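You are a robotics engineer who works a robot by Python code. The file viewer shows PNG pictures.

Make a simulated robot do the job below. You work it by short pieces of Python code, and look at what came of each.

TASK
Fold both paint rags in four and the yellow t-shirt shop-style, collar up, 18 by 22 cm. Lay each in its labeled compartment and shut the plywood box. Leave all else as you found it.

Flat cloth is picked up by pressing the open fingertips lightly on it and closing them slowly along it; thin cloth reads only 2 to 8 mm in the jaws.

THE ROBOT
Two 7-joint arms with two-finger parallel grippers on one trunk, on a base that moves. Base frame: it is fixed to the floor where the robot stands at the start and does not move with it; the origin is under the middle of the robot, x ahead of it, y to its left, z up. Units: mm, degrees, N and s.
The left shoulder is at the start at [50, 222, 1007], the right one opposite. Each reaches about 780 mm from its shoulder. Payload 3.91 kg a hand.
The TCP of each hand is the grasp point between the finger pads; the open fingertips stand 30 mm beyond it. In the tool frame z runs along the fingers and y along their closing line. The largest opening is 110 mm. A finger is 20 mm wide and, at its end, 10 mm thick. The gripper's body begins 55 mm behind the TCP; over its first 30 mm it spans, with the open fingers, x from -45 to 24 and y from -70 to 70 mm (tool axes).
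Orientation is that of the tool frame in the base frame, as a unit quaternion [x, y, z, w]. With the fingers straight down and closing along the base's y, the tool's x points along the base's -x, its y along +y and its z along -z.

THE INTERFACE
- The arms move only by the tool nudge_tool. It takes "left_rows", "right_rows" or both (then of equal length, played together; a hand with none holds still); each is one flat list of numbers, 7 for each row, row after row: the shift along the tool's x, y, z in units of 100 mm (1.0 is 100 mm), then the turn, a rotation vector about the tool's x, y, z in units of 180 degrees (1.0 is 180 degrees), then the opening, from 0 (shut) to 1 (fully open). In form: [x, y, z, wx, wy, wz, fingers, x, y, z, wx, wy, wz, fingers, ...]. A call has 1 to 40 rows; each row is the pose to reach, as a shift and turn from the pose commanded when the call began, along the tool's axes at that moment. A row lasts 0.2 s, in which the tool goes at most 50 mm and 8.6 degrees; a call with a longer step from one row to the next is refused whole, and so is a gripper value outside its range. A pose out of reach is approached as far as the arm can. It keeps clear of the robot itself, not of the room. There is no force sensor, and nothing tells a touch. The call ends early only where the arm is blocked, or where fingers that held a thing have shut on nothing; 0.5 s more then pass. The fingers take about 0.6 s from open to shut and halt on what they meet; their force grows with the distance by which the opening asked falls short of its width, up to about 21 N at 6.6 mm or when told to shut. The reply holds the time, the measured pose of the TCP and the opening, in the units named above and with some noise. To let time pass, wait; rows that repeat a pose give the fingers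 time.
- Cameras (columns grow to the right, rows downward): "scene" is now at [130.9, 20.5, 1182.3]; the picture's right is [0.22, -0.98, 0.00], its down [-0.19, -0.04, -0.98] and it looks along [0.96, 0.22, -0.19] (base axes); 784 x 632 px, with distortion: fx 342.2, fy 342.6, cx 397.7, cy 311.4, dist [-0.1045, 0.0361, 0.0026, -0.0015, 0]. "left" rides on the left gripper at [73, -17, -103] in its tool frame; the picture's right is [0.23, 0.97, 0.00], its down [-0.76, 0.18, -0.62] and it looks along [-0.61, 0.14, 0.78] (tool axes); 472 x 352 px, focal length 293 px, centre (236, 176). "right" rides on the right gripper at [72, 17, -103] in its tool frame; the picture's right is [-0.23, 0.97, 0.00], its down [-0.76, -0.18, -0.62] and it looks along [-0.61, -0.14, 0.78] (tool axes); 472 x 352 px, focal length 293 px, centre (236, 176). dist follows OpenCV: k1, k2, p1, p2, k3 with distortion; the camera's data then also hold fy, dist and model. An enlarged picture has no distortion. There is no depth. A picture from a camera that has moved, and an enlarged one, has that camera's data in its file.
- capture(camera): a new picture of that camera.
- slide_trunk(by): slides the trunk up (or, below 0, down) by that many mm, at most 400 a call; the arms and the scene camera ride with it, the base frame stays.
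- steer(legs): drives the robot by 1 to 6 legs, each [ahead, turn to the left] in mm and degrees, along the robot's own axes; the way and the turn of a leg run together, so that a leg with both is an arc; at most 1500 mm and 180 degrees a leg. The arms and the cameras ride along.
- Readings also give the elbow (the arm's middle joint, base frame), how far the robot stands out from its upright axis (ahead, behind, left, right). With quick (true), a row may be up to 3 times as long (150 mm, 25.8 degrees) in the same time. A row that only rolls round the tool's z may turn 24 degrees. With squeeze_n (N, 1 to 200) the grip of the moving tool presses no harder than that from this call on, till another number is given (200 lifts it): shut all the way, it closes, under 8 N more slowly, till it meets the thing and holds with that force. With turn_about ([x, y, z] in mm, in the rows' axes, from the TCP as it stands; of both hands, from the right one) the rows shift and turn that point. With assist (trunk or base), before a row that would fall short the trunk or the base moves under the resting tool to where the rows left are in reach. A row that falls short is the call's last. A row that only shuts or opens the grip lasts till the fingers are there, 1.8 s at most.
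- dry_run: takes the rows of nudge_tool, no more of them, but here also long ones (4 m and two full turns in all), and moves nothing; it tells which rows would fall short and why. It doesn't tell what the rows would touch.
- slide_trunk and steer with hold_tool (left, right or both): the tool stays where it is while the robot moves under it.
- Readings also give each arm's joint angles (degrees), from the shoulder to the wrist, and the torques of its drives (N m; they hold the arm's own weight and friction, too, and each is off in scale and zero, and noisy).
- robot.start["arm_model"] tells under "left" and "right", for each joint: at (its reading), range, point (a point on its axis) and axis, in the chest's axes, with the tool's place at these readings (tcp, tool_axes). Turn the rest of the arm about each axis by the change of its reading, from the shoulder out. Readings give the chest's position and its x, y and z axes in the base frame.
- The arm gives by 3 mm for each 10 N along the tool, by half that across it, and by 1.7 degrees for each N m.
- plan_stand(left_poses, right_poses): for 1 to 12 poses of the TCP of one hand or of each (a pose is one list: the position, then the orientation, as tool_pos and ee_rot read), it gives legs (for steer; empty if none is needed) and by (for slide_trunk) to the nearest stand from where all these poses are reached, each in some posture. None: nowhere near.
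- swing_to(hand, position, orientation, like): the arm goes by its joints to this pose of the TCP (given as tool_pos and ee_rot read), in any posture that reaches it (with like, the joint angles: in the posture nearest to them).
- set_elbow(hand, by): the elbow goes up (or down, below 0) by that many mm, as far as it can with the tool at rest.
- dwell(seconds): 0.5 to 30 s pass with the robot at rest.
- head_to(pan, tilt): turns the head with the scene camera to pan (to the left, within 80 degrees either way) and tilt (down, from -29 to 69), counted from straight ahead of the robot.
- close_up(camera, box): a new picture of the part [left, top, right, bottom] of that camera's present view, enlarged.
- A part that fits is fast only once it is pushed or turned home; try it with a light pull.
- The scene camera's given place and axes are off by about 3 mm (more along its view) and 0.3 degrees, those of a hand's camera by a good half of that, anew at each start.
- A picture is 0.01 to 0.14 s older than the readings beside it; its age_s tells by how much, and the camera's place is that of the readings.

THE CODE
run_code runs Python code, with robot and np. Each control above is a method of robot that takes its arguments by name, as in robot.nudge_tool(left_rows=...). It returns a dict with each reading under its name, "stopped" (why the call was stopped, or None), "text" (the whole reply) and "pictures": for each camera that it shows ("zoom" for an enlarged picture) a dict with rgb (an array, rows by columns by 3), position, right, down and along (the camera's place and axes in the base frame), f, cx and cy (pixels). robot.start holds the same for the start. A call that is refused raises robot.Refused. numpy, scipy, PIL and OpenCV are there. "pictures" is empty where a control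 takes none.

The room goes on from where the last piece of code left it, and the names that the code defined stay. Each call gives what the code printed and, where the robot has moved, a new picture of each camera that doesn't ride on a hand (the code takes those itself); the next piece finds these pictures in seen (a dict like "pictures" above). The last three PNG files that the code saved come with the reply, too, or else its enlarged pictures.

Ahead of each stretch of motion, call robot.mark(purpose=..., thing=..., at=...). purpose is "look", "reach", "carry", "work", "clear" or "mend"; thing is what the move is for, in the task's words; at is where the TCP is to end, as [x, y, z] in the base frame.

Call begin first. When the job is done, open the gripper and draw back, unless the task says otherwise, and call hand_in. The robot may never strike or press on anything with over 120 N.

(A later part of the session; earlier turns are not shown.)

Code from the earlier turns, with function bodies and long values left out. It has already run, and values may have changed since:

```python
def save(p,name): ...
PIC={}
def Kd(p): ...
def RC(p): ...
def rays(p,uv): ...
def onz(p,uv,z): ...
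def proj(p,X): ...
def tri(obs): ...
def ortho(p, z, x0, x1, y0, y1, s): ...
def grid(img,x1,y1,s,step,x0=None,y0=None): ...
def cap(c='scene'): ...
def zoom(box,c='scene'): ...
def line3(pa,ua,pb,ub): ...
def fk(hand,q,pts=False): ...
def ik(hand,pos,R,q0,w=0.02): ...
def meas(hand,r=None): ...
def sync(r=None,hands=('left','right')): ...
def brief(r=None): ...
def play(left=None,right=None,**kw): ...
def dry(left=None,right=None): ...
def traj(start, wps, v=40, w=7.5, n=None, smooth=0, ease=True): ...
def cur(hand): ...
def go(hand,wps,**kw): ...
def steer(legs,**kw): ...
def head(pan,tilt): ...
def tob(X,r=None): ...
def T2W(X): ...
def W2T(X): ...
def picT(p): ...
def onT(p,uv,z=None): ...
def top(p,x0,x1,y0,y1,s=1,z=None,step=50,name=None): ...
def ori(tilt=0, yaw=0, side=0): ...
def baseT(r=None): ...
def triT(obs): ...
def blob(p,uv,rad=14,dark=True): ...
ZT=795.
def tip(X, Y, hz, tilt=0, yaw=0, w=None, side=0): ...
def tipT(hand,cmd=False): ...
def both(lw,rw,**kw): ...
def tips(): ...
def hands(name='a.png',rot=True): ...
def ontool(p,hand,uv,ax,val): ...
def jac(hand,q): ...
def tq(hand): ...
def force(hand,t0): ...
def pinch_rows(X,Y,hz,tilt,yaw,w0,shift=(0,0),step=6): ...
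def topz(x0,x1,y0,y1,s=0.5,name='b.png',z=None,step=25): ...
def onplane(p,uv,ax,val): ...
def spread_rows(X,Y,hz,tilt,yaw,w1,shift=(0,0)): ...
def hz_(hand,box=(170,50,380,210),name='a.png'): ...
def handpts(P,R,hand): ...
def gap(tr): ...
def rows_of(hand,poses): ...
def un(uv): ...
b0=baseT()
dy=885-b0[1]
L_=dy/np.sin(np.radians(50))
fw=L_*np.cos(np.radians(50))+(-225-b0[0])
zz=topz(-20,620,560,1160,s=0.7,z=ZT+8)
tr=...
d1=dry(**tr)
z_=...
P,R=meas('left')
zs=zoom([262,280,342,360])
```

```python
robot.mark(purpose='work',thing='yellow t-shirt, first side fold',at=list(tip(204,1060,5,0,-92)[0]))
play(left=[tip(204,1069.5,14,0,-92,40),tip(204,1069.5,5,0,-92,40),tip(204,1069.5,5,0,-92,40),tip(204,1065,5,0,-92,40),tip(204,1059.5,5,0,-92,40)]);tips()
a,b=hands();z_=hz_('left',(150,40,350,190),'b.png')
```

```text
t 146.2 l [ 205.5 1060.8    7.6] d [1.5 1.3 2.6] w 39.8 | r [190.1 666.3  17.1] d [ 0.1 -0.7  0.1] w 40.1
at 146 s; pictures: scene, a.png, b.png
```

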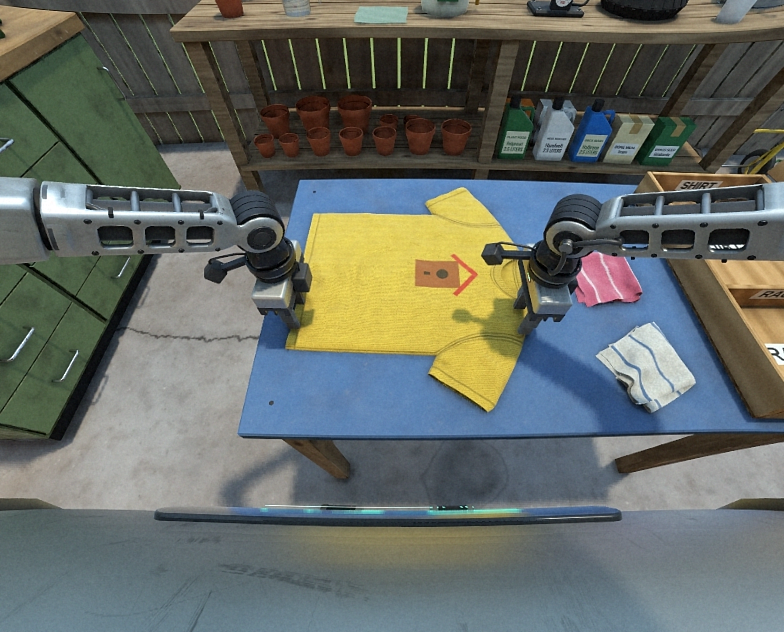

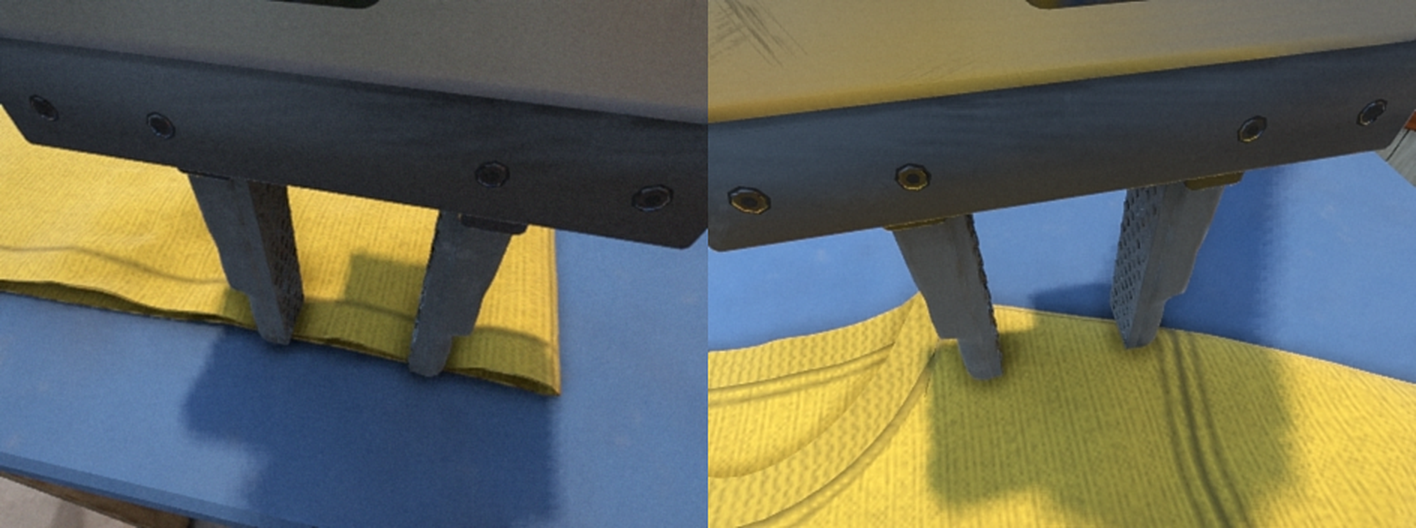

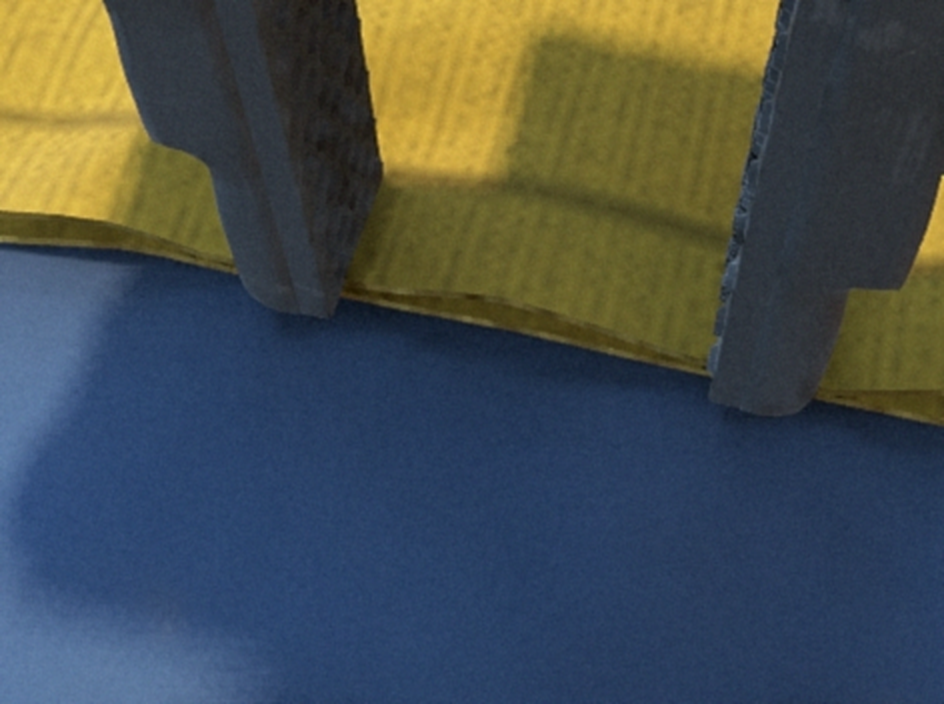

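```python
play(left=[tip(204,1059.5,5,0,-92,40)]*2+pinch_rows(204,1059.5,5,0,-92,40),right=[tip(190,667,5,0,-92,40)]*2+pinch_rows(190,667,5,0,-92,40));tips()
a,b=hands();z_=hz_('left',(180,60,320,165),'b.png');zz=topz(-20,620,560,1160,s=0.7,z=ZT+8,name='c.png')
```

```text
t 149.8 l [ 205.4 1059.6    7.7] d [1.4 0.1 2.7] w 4.1 | r [191.1 667.    7.3] d [ 1.1 -0.   2.3] w 4.1
at 150 s; pictures: scene, a.png, b.png, c.png
```

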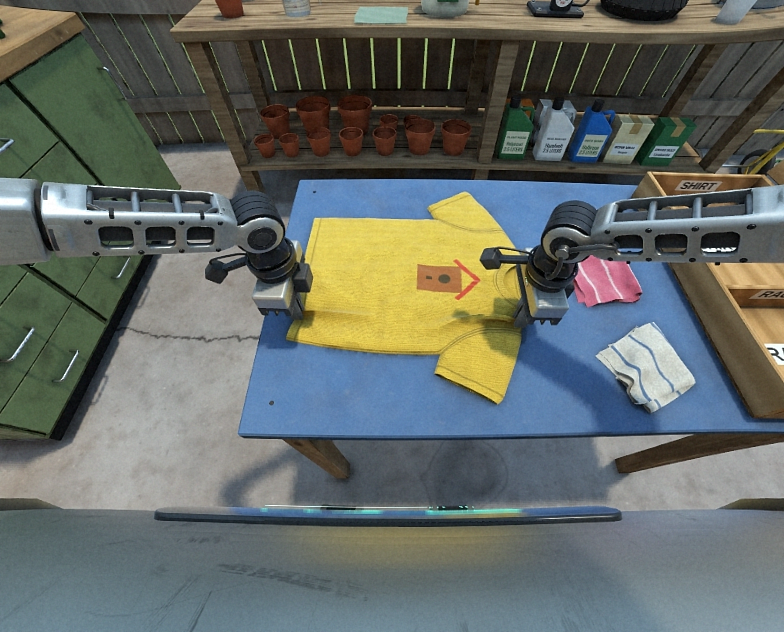

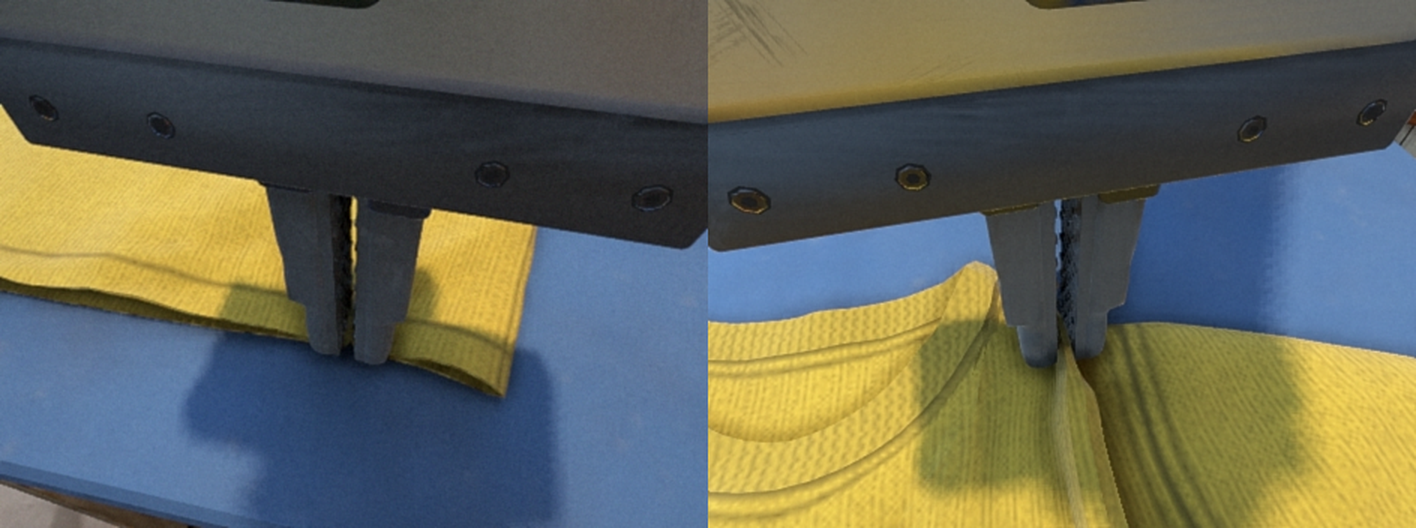

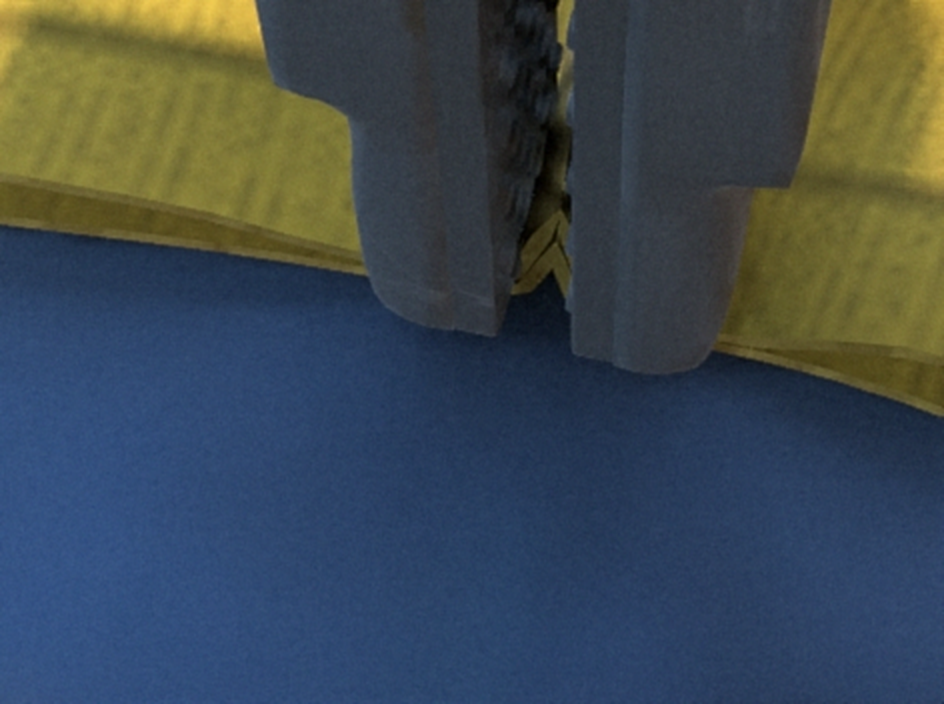

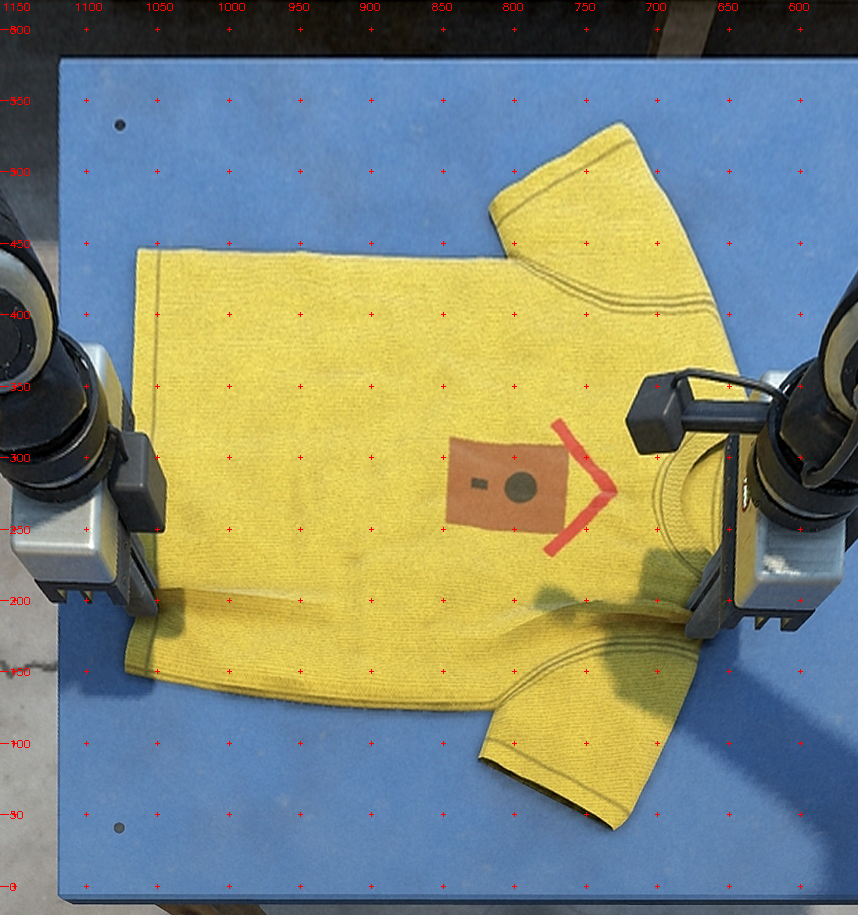

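```python
robot.mark(purpose='work',thing='yellow t-shirt, first side fold',at=list(tip(255,1070,178,0,-90)[0]))
tr=both([tip(210,1067,35,0,-92,0),tip(255,1072,178,0,-90,0)],[tip(197,665,35,0,-92,0),tip(255,668,178,0,-90,0)],v=22,smooth=10)
print(dry(**tr));play(**tr);tips()
a,b=hands();save(zoom([230,150,630,420]),'b.png')
```

```text
every row is in reach
t 152.8 l [ 255.2 1072.4  178. ] d [0.2 0.4 0. ] w 4.1 | r [255.5 668.2 178.4] d [0.5 0.2 0.4] w 4.1
at 153 s; pictures: scene, a.png, b.png
```

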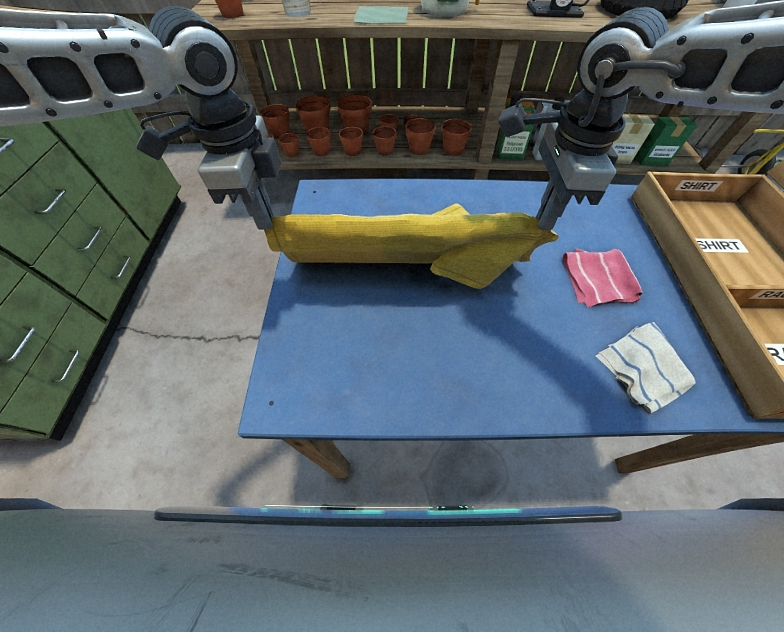

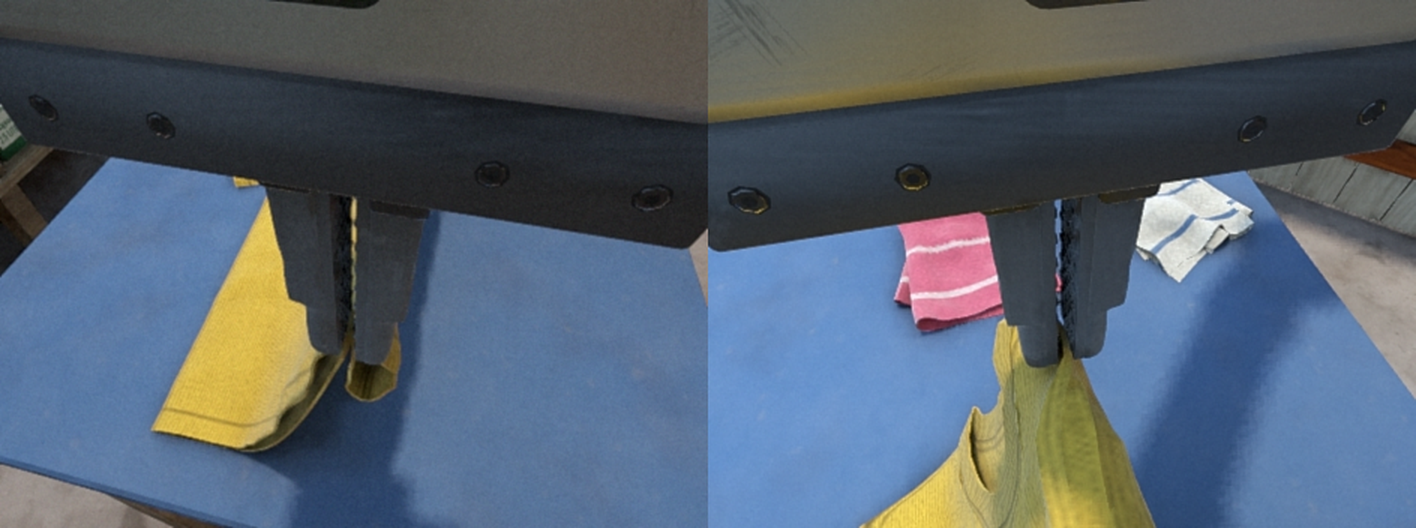

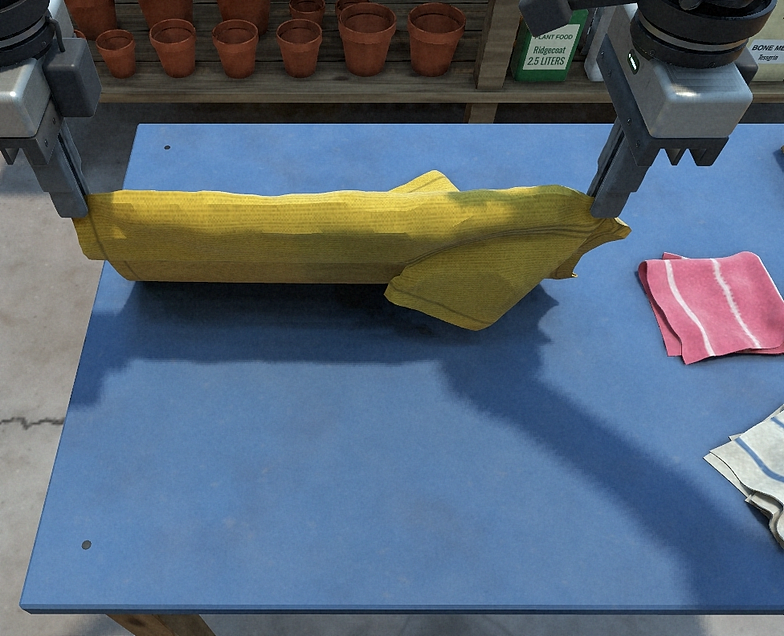

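```python
zz=zoom([230,150,630,420])
for X in (235,255): print(onplane(zz,[(483,329),(387,298),(250,262),(103,259)],0,X))
arc=[(228,155),(165,95)]
tr=both([tip(x,1072,z_,0,-90) for x,z_ in arc],[tip(x,668,z_,0,-90) for x,z_ in arc],v=18,smooth=5)
print(dry(**tr));play(**tr);tips()
a,b=hands();save(zoom([230,150,630,420]),'b.png')
```

```text
[[ 235.   734.3   39.1]
 [ 235.   828.    85. ]
 [ 235.   943.2  131.2]
 [ 235.  1061.7  134.7]]
[[ 255.   725.8   11.6]
 [ 255.   824.9   60.1]
 [ 255.   946.7  109. ]
 [ 255.  1071.9  112.7]]
every row is in reach
t 155.5 l [ 165.9 1072.    94.9] d [ 0.9 -0.  -0.1] w 4.1 | r [165.3 668.2  94.8] d [ 0.3  0.2 -0.2] w 4.1
at 156 s; pictures: scene, a.png, b.png
```

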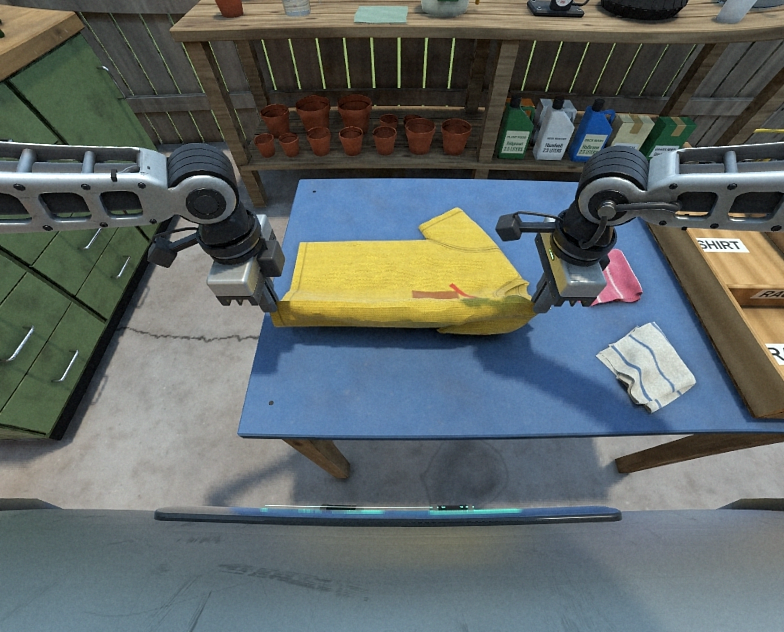

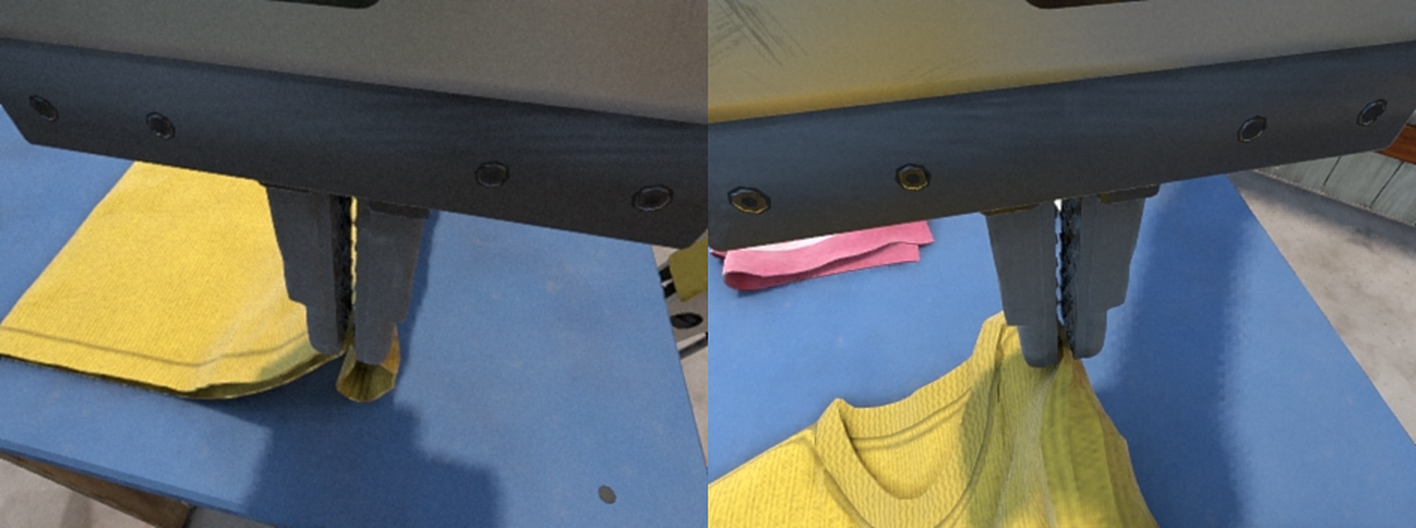

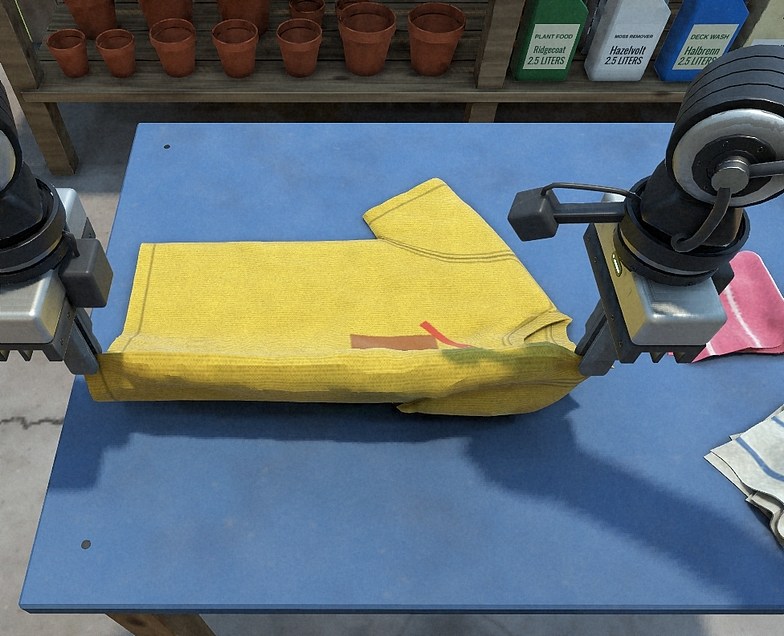

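```python
arc=[(153,72,6),(108,46,15),(66,16,24)]
tr=both([tip(x,1072,z_,0,-90,None,s_) for x,z_,s_ in arc],[tip(x,668,z_,0,-90,None,s_) for x,z_,s_ in arc],v=16,smooth=5)
d1=dry(**tr);print(d1)
if d1.startswith('every'):
    play(**tr);tips()
    a,b=hands();zz=topz(-20,620,560,1160,s=0.7,z=ZT+8)
```

```text
right hand would fall short: row 10 (row 10: joint 5 at its end (1 is at the shoulder); short by 3.0 mm and 1.0 degrees; another posture of the arm reaches the last pose; with assist the robot looks for a place from which the rows are in reach)
at 156 s; pictures: scene
```

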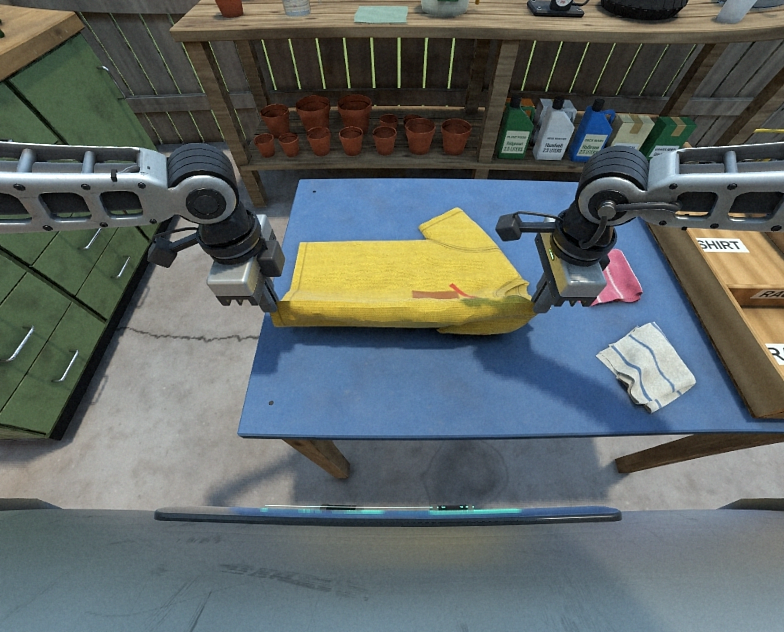

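```python
arc=[(153,72,5),(112,46,10),(74,16,13)]
tr=both([tip(x,1072,z_,0,-90,None,s_) for x,z_,s_ in arc],[tip(x,668,z_,0,-90,None,s_) for x,z_,s_ in arc],v=16,smooth=5)
d1=dry(**tr);print(d1)
if d1.startswith('every'):
    play(**tr);brief()
    a,b=hands();zz=topz(-20,620,560,1160,s=0.7,z=ZT+8)
```

```text
every row is in reach
t 158.6 stopped None base [1527.5, 616.1, -84.3] chest z 1209.1 out [330.0, 290.0, 520.0, 530.0]
  left [1744.3  347.4  840.1] err [ 0.1 -0.8 -0.1] z [0.02, -0.22, -0.97] y [0.1, -0.97, 0.22] w 4.1 q [73.0, 54.0, -119.0, 132.0, 38.0, -68.0, 4.0] el [1999.0, 435.0, 1145.0]
  right [1342.4  307.3  840.4] err [ 0.2 -0.8  0.2] z [0.02, -0.22, -0.97] y [0.1, -0.97, 0.22] w 4.1 q [78.0, 58.0, -124.0, 133.0, -143.0, 64.0, 2.0] el [1084.0, 359.0, 1162.0]
at 159 s; pictures: scene, a.png, b.png
```

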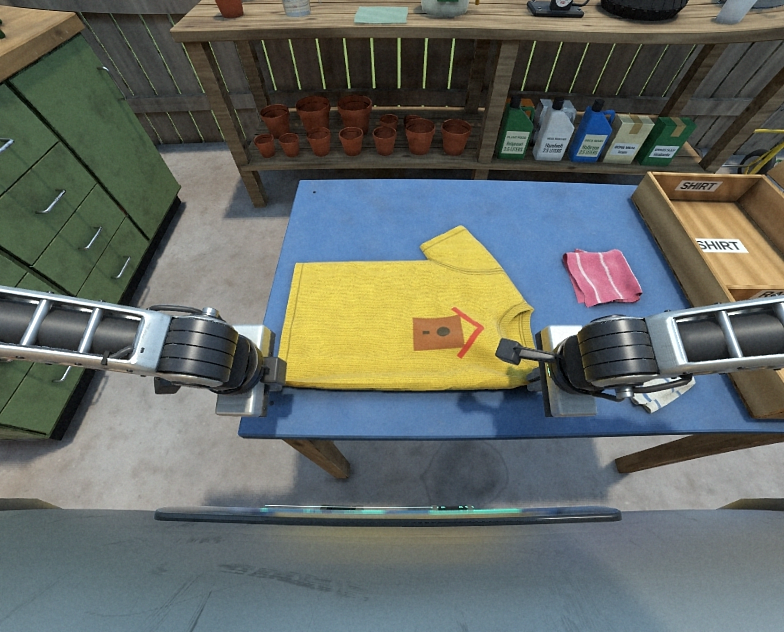

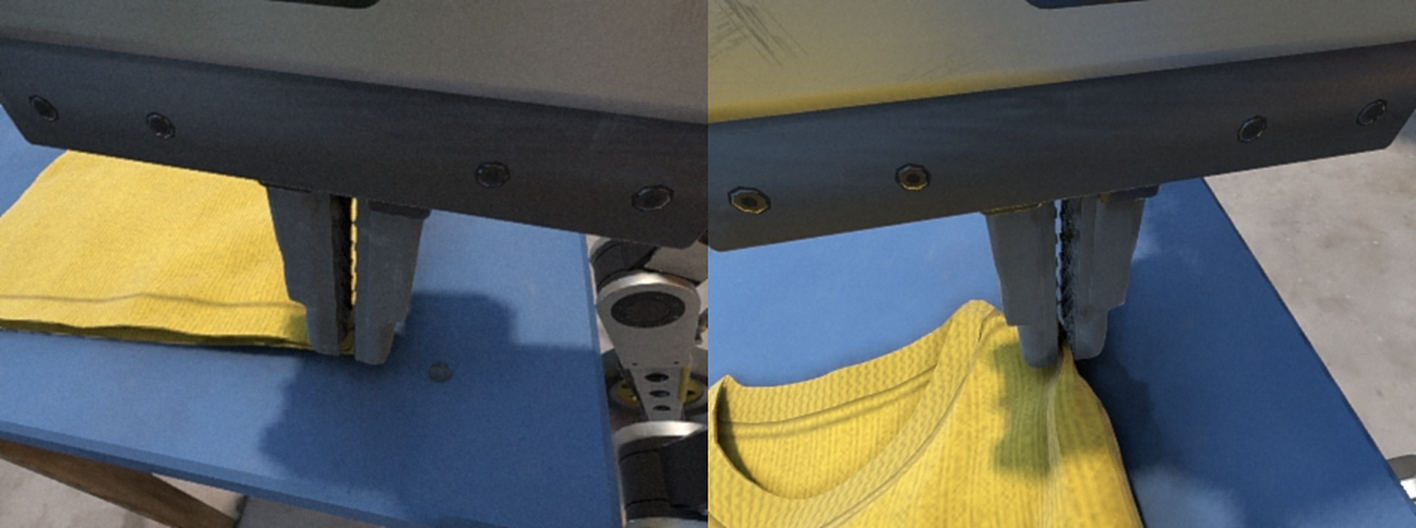

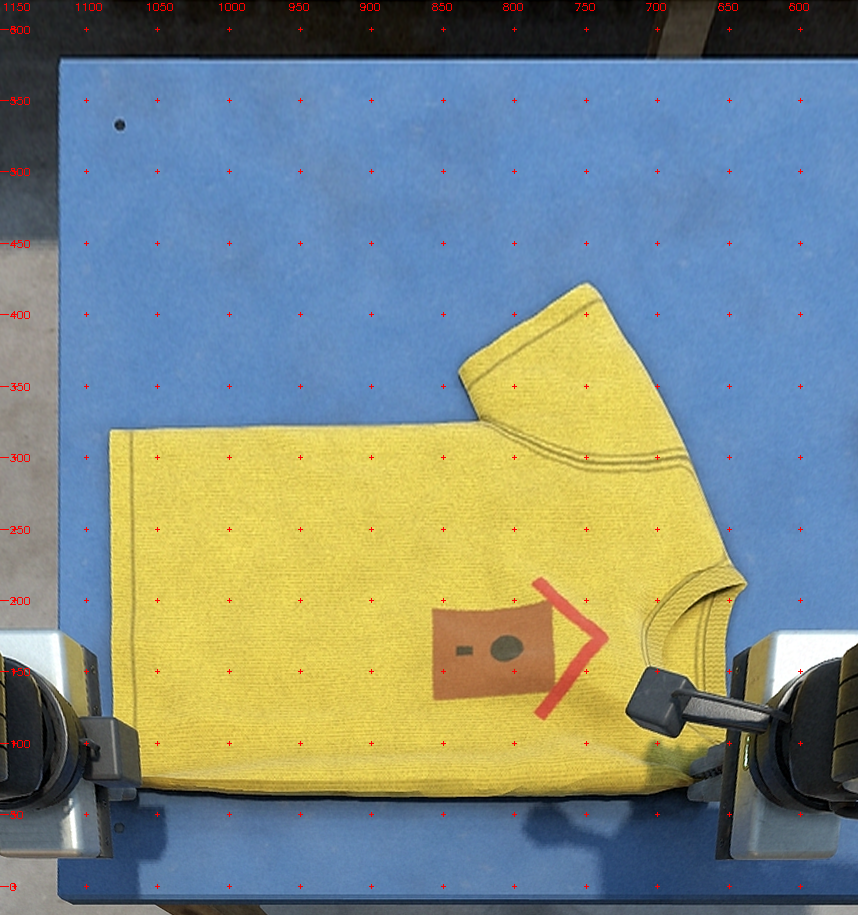

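```python
robot.mark(purpose='clear',thing='yellow t-shirt',at=list(tip(240,1100,110,0,-90)[0]))
def rel(Y): return [tip(70,Y,16,0,-90,14,12),tip(63,Y,16,0,-90,26,10),tip(57,Y,17,0,-90,34,8),tip(53,Y,22,0,-90,36,7)]
Ll=rel(1072);Rr=rel(668)
t2l=traj(Ll[-1],[tip(60,1080,65,0,-90,40,4),tip(235,1105,110,0,-90)],smooth=15)
t2r=traj(Rr[-1],[tip(60,660,65,0,-90,40,4),tip(235,590,110,0,-90)],smooth=15,n=len(t2l))
tr=dict(left=Ll+t2l,right=Rr+t2r);d1=dry(**tr);print(d1)
if d1.startswith('every'):
    play(**tr);brief();zz=topz(0,450,590,1130,s=0.55,z=ZT+9)
```

```text
every row is in reach
t 161.3 stopped None base [1527.5, 616.1, -84.3] chest z 1211.6 out [520.0, 290.0, 490.0, 520.0]
  left [1794.1  184.4  935.3] err [ 0.4 -0.1  0.3] z [-0.0, -0.0, -1.0] y [0.1, -1.0, -0.0] w 41.1 q [90.0, 47.0, -106.0, 97.0, 88.0, -74.0, -39.0] el [1977.0, 393.0, 1205.0]
  right [1280.9  132.5  936.1] err [-0.3 -0.9  1.1] z [0.0, -0.01, -1.0] y [0.1, -0.99, 0.01] w 41.1 q [95.0, 54.0, -114.0, 96.0, -89.0, 70.0, -50.0] el [1099.0, 337.0, 1221.0]
at 161 s; pictures: scene, b.png
```

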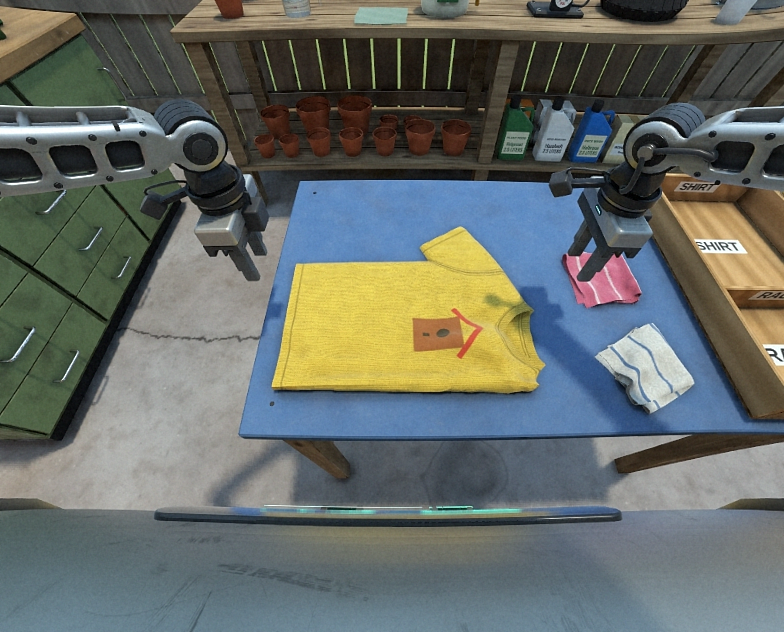

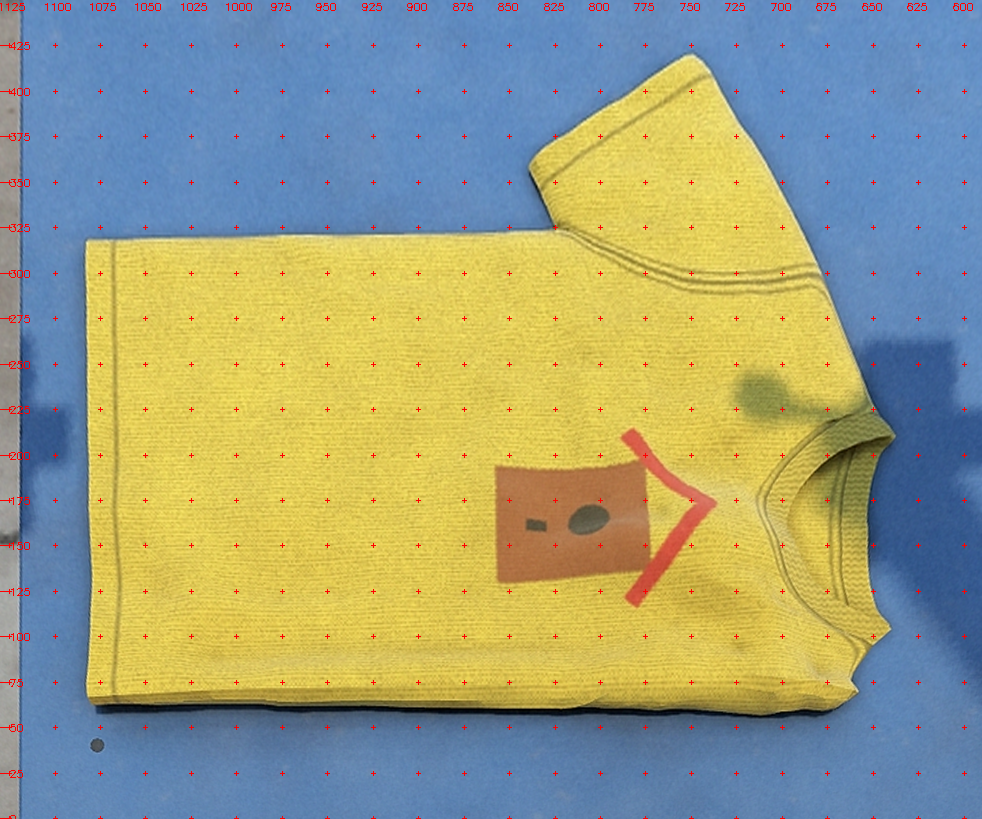

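```python
robot.mark(purpose='reach',thing='yellow t-shirt, second fold line',at=list(tip(239,1071,5,0,-90)[0]))
tr=both([tip(239,1073,55,0,-90,40),tip(239,1071,16,0,-90,40)],[tip(238,665,55,0,-90,40),tip(238,669,16,0,-90,40)],smooth=12)
tr['left']+=[tip(239,1071,5,0,-90,40)]*2;tr['right']+=[tip(238,669,5,0,-90,40)]*2
d1=dry(**tr);print(d1)
print(dry(left=traj(tr['left'][-1],[tip(62,1072,168,0,-90),tip(84,1072,195,0,-90)]),right=traj(tr['right'][-1],[tip(60,668,168,0,-90),tip(84,668,195,0,-90)])))
if d1.startswith('every'):
    play(**tr);tips();hands('c.png')
    robot.mark(purpose='work',thing='yellow t-shirt, second side fold',at=list(tip(84,1072,195,0,-90)[0]))
    play(left=pinch_rows(239,1071,5,0,-90,40),right=pinch_rows(238,669,5,0,-90,40));tips()
    a,b=hands();zz=topz(0,450,590,1130,s=0.55,z=ZT+9)
```

```text
every row is in reach
every row is in reach
t 163.4 l [ 240.2 1071.4    7.5] d [1.2 0.4 2.5] w 38.4 | r [238.6 669.2   7.6] d [0.6 0.2 2.6] w 40.1
t 170.5 l [ 240.2 1070.8    7.6] d [ 1.2 -0.2  2.6] w 4.1 | r [238.6 669.3   7.6] d [0.6 0.3 2.6] w 4.4
at 171 s; pictures: scene, c.png, a.png, b.png
```

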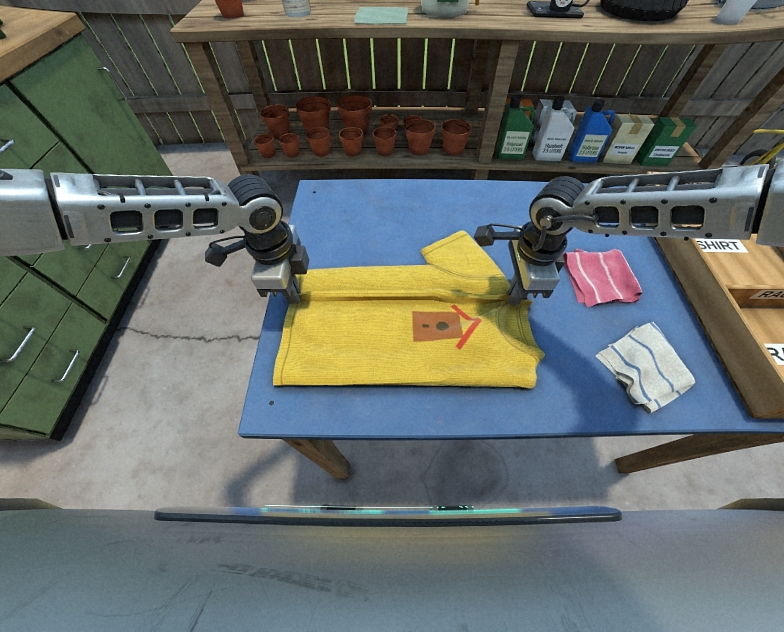

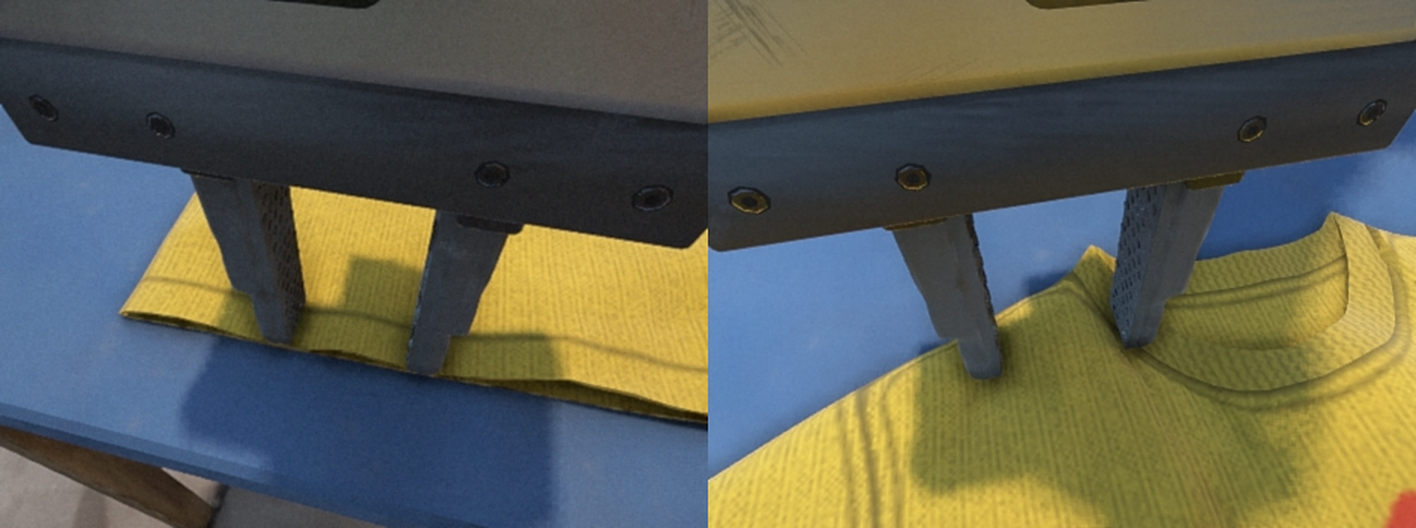

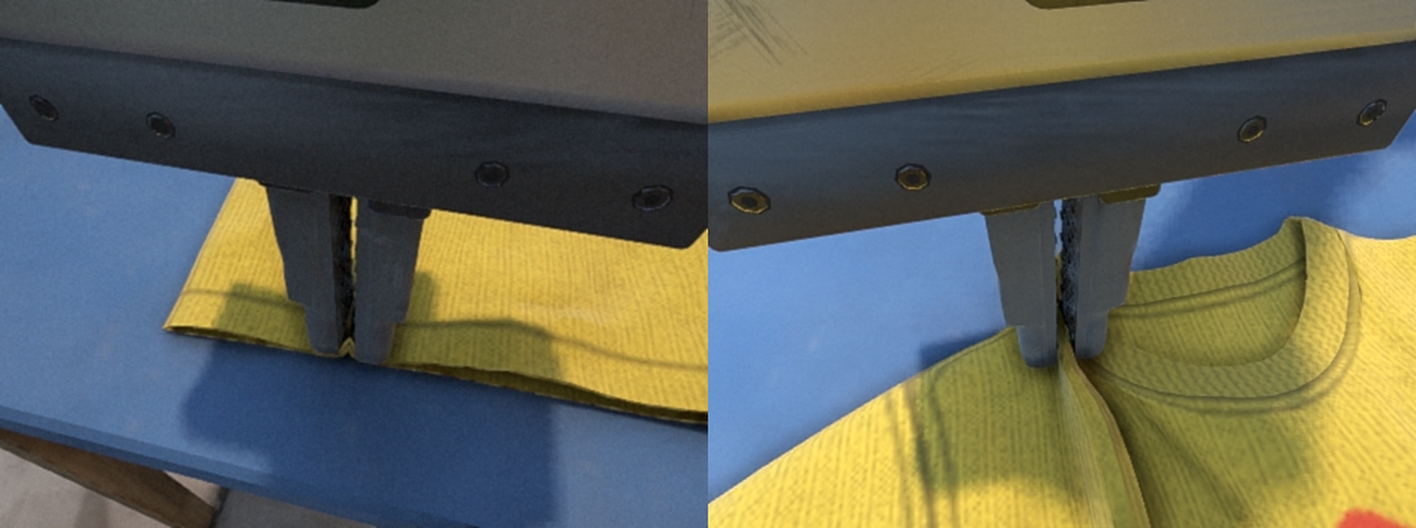

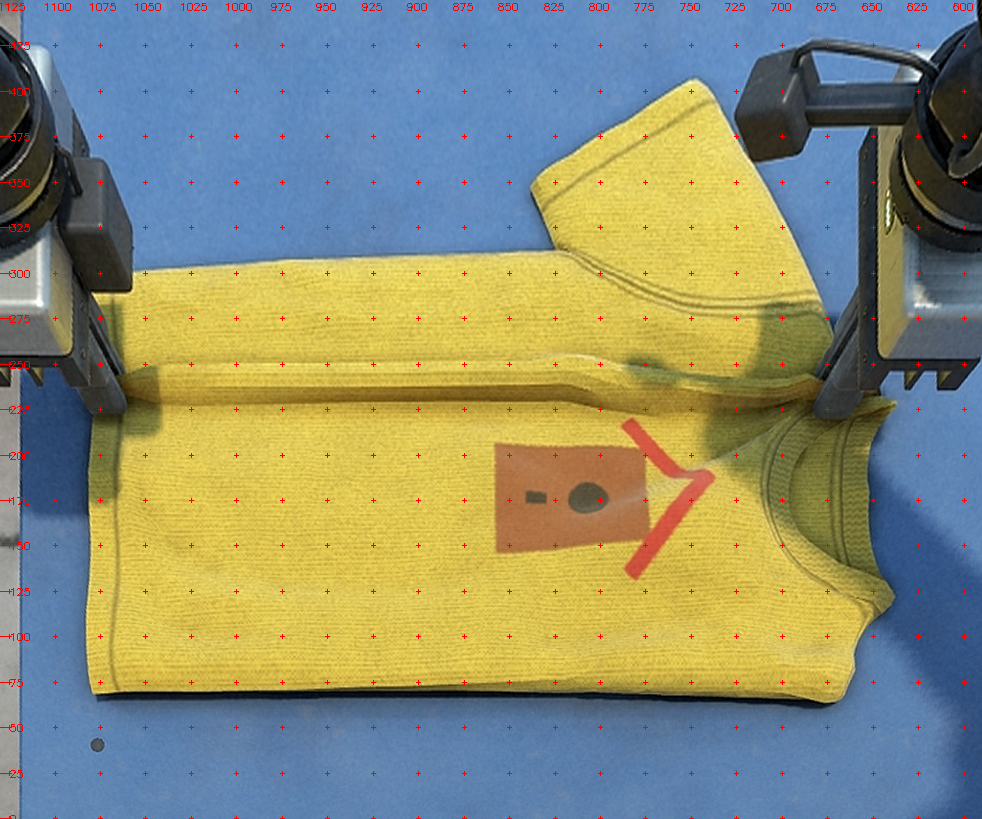

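```python
arc=[(222,32),(100,140),(78,192)]
tr=both([tip(x,1072,z_,0,-90,0) for x,z_ in arc],[tip(x,668,z_,0,-90,0) for x,z_ in arc],v=20,smooth=10)
d1=dry(**tr);print(d1)
if d1.startswith('every'):
    play(**tr);tips();a,b=hands();save(zoom([200,240,640,440]),'b.png')
```

```text
every row is in reach
t 173.8 l [  78.5 1072.9  192.1] d [0.5 0.9 0.1] w 4.1 | r [ 78.  668.  192.4] d [ 0.  -0.   0.4] w 4.1
at 175 s; pictures: scene, a.png, b.png
```

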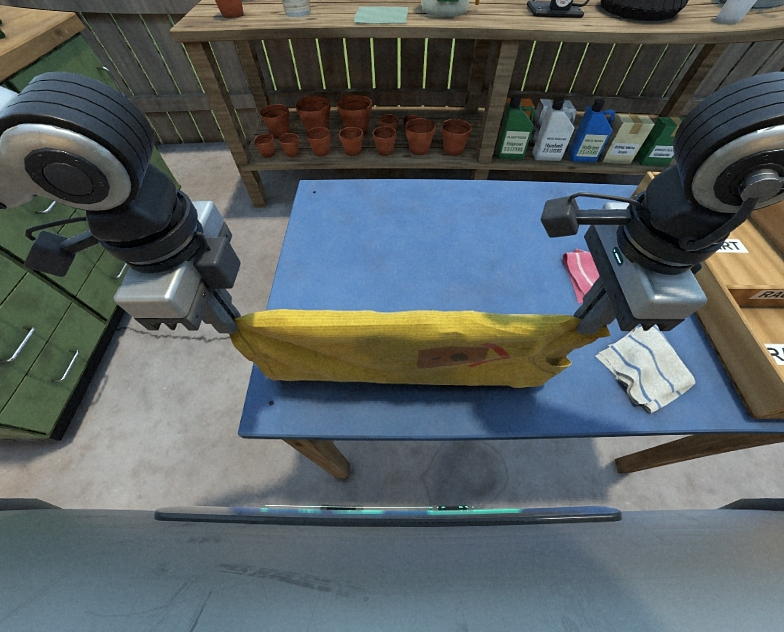

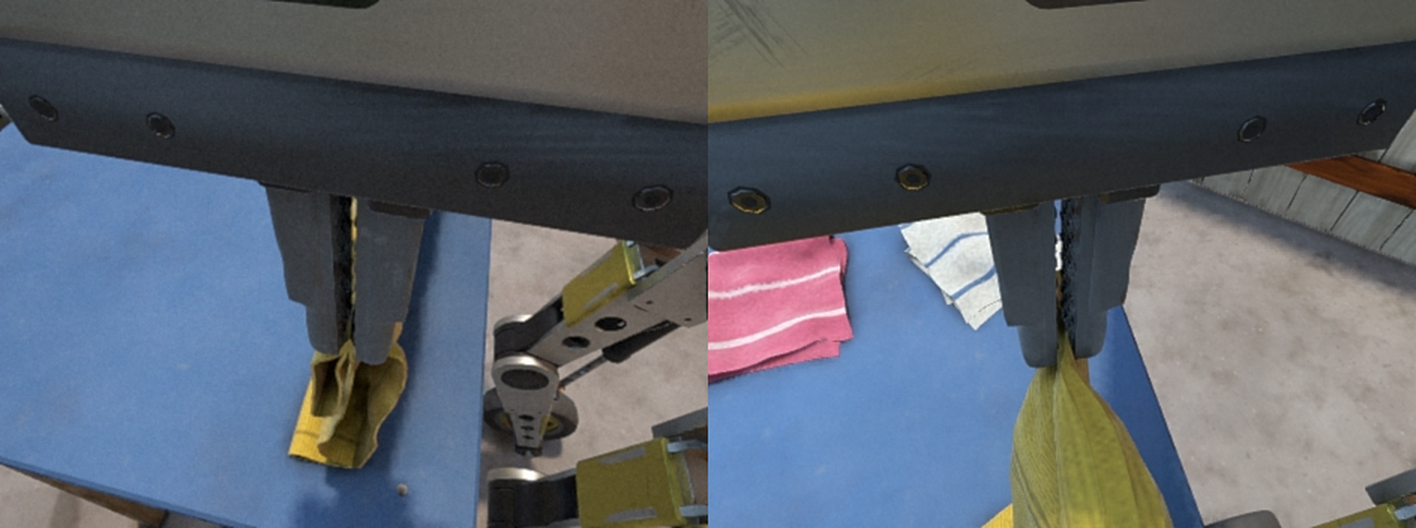

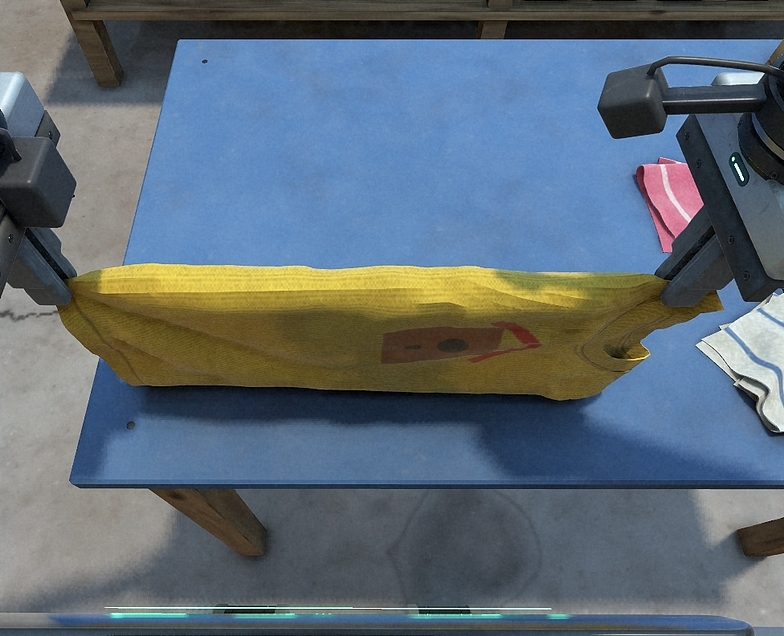

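```python
arc=[(80,168,0),(158,92,-3)]
tr=both([tip(x,1072,z_,0,-90,None,s_) for x,z_,s_ in arc],[tip(x,668,z_,0,-90,None,s_) for x,z_,s_ in arc],v=18,smooth=5)
play(**tr);tips();a,b=hands('c.png')
arc=[(178,70,-6),(222,32,-12),(231,19,-14)]
tr=both([tip(x,1072,z_,0,-90,None,s_) for x,z_,s_ in arc],[tip(x,668,z_,0,-90,None,s_) for x,z_,s_ in arc],v=16,smooth=4)
d1=dry(**tr);print(d1)
a,b=hands();zz=topz(0,450,590,1130,s=0.55,z=ZT+9)
```

```text
t 177.7 l [ 159.3 1072.4   92.1] d [1.3 0.4 0.1] w 4.1 | r [158.8 668.2  91.6] d [ 0.8  0.2 -0.4] w 4.1
every row is in reach
at 178 s; pictures: scene, c.png, a.png, b.png
```

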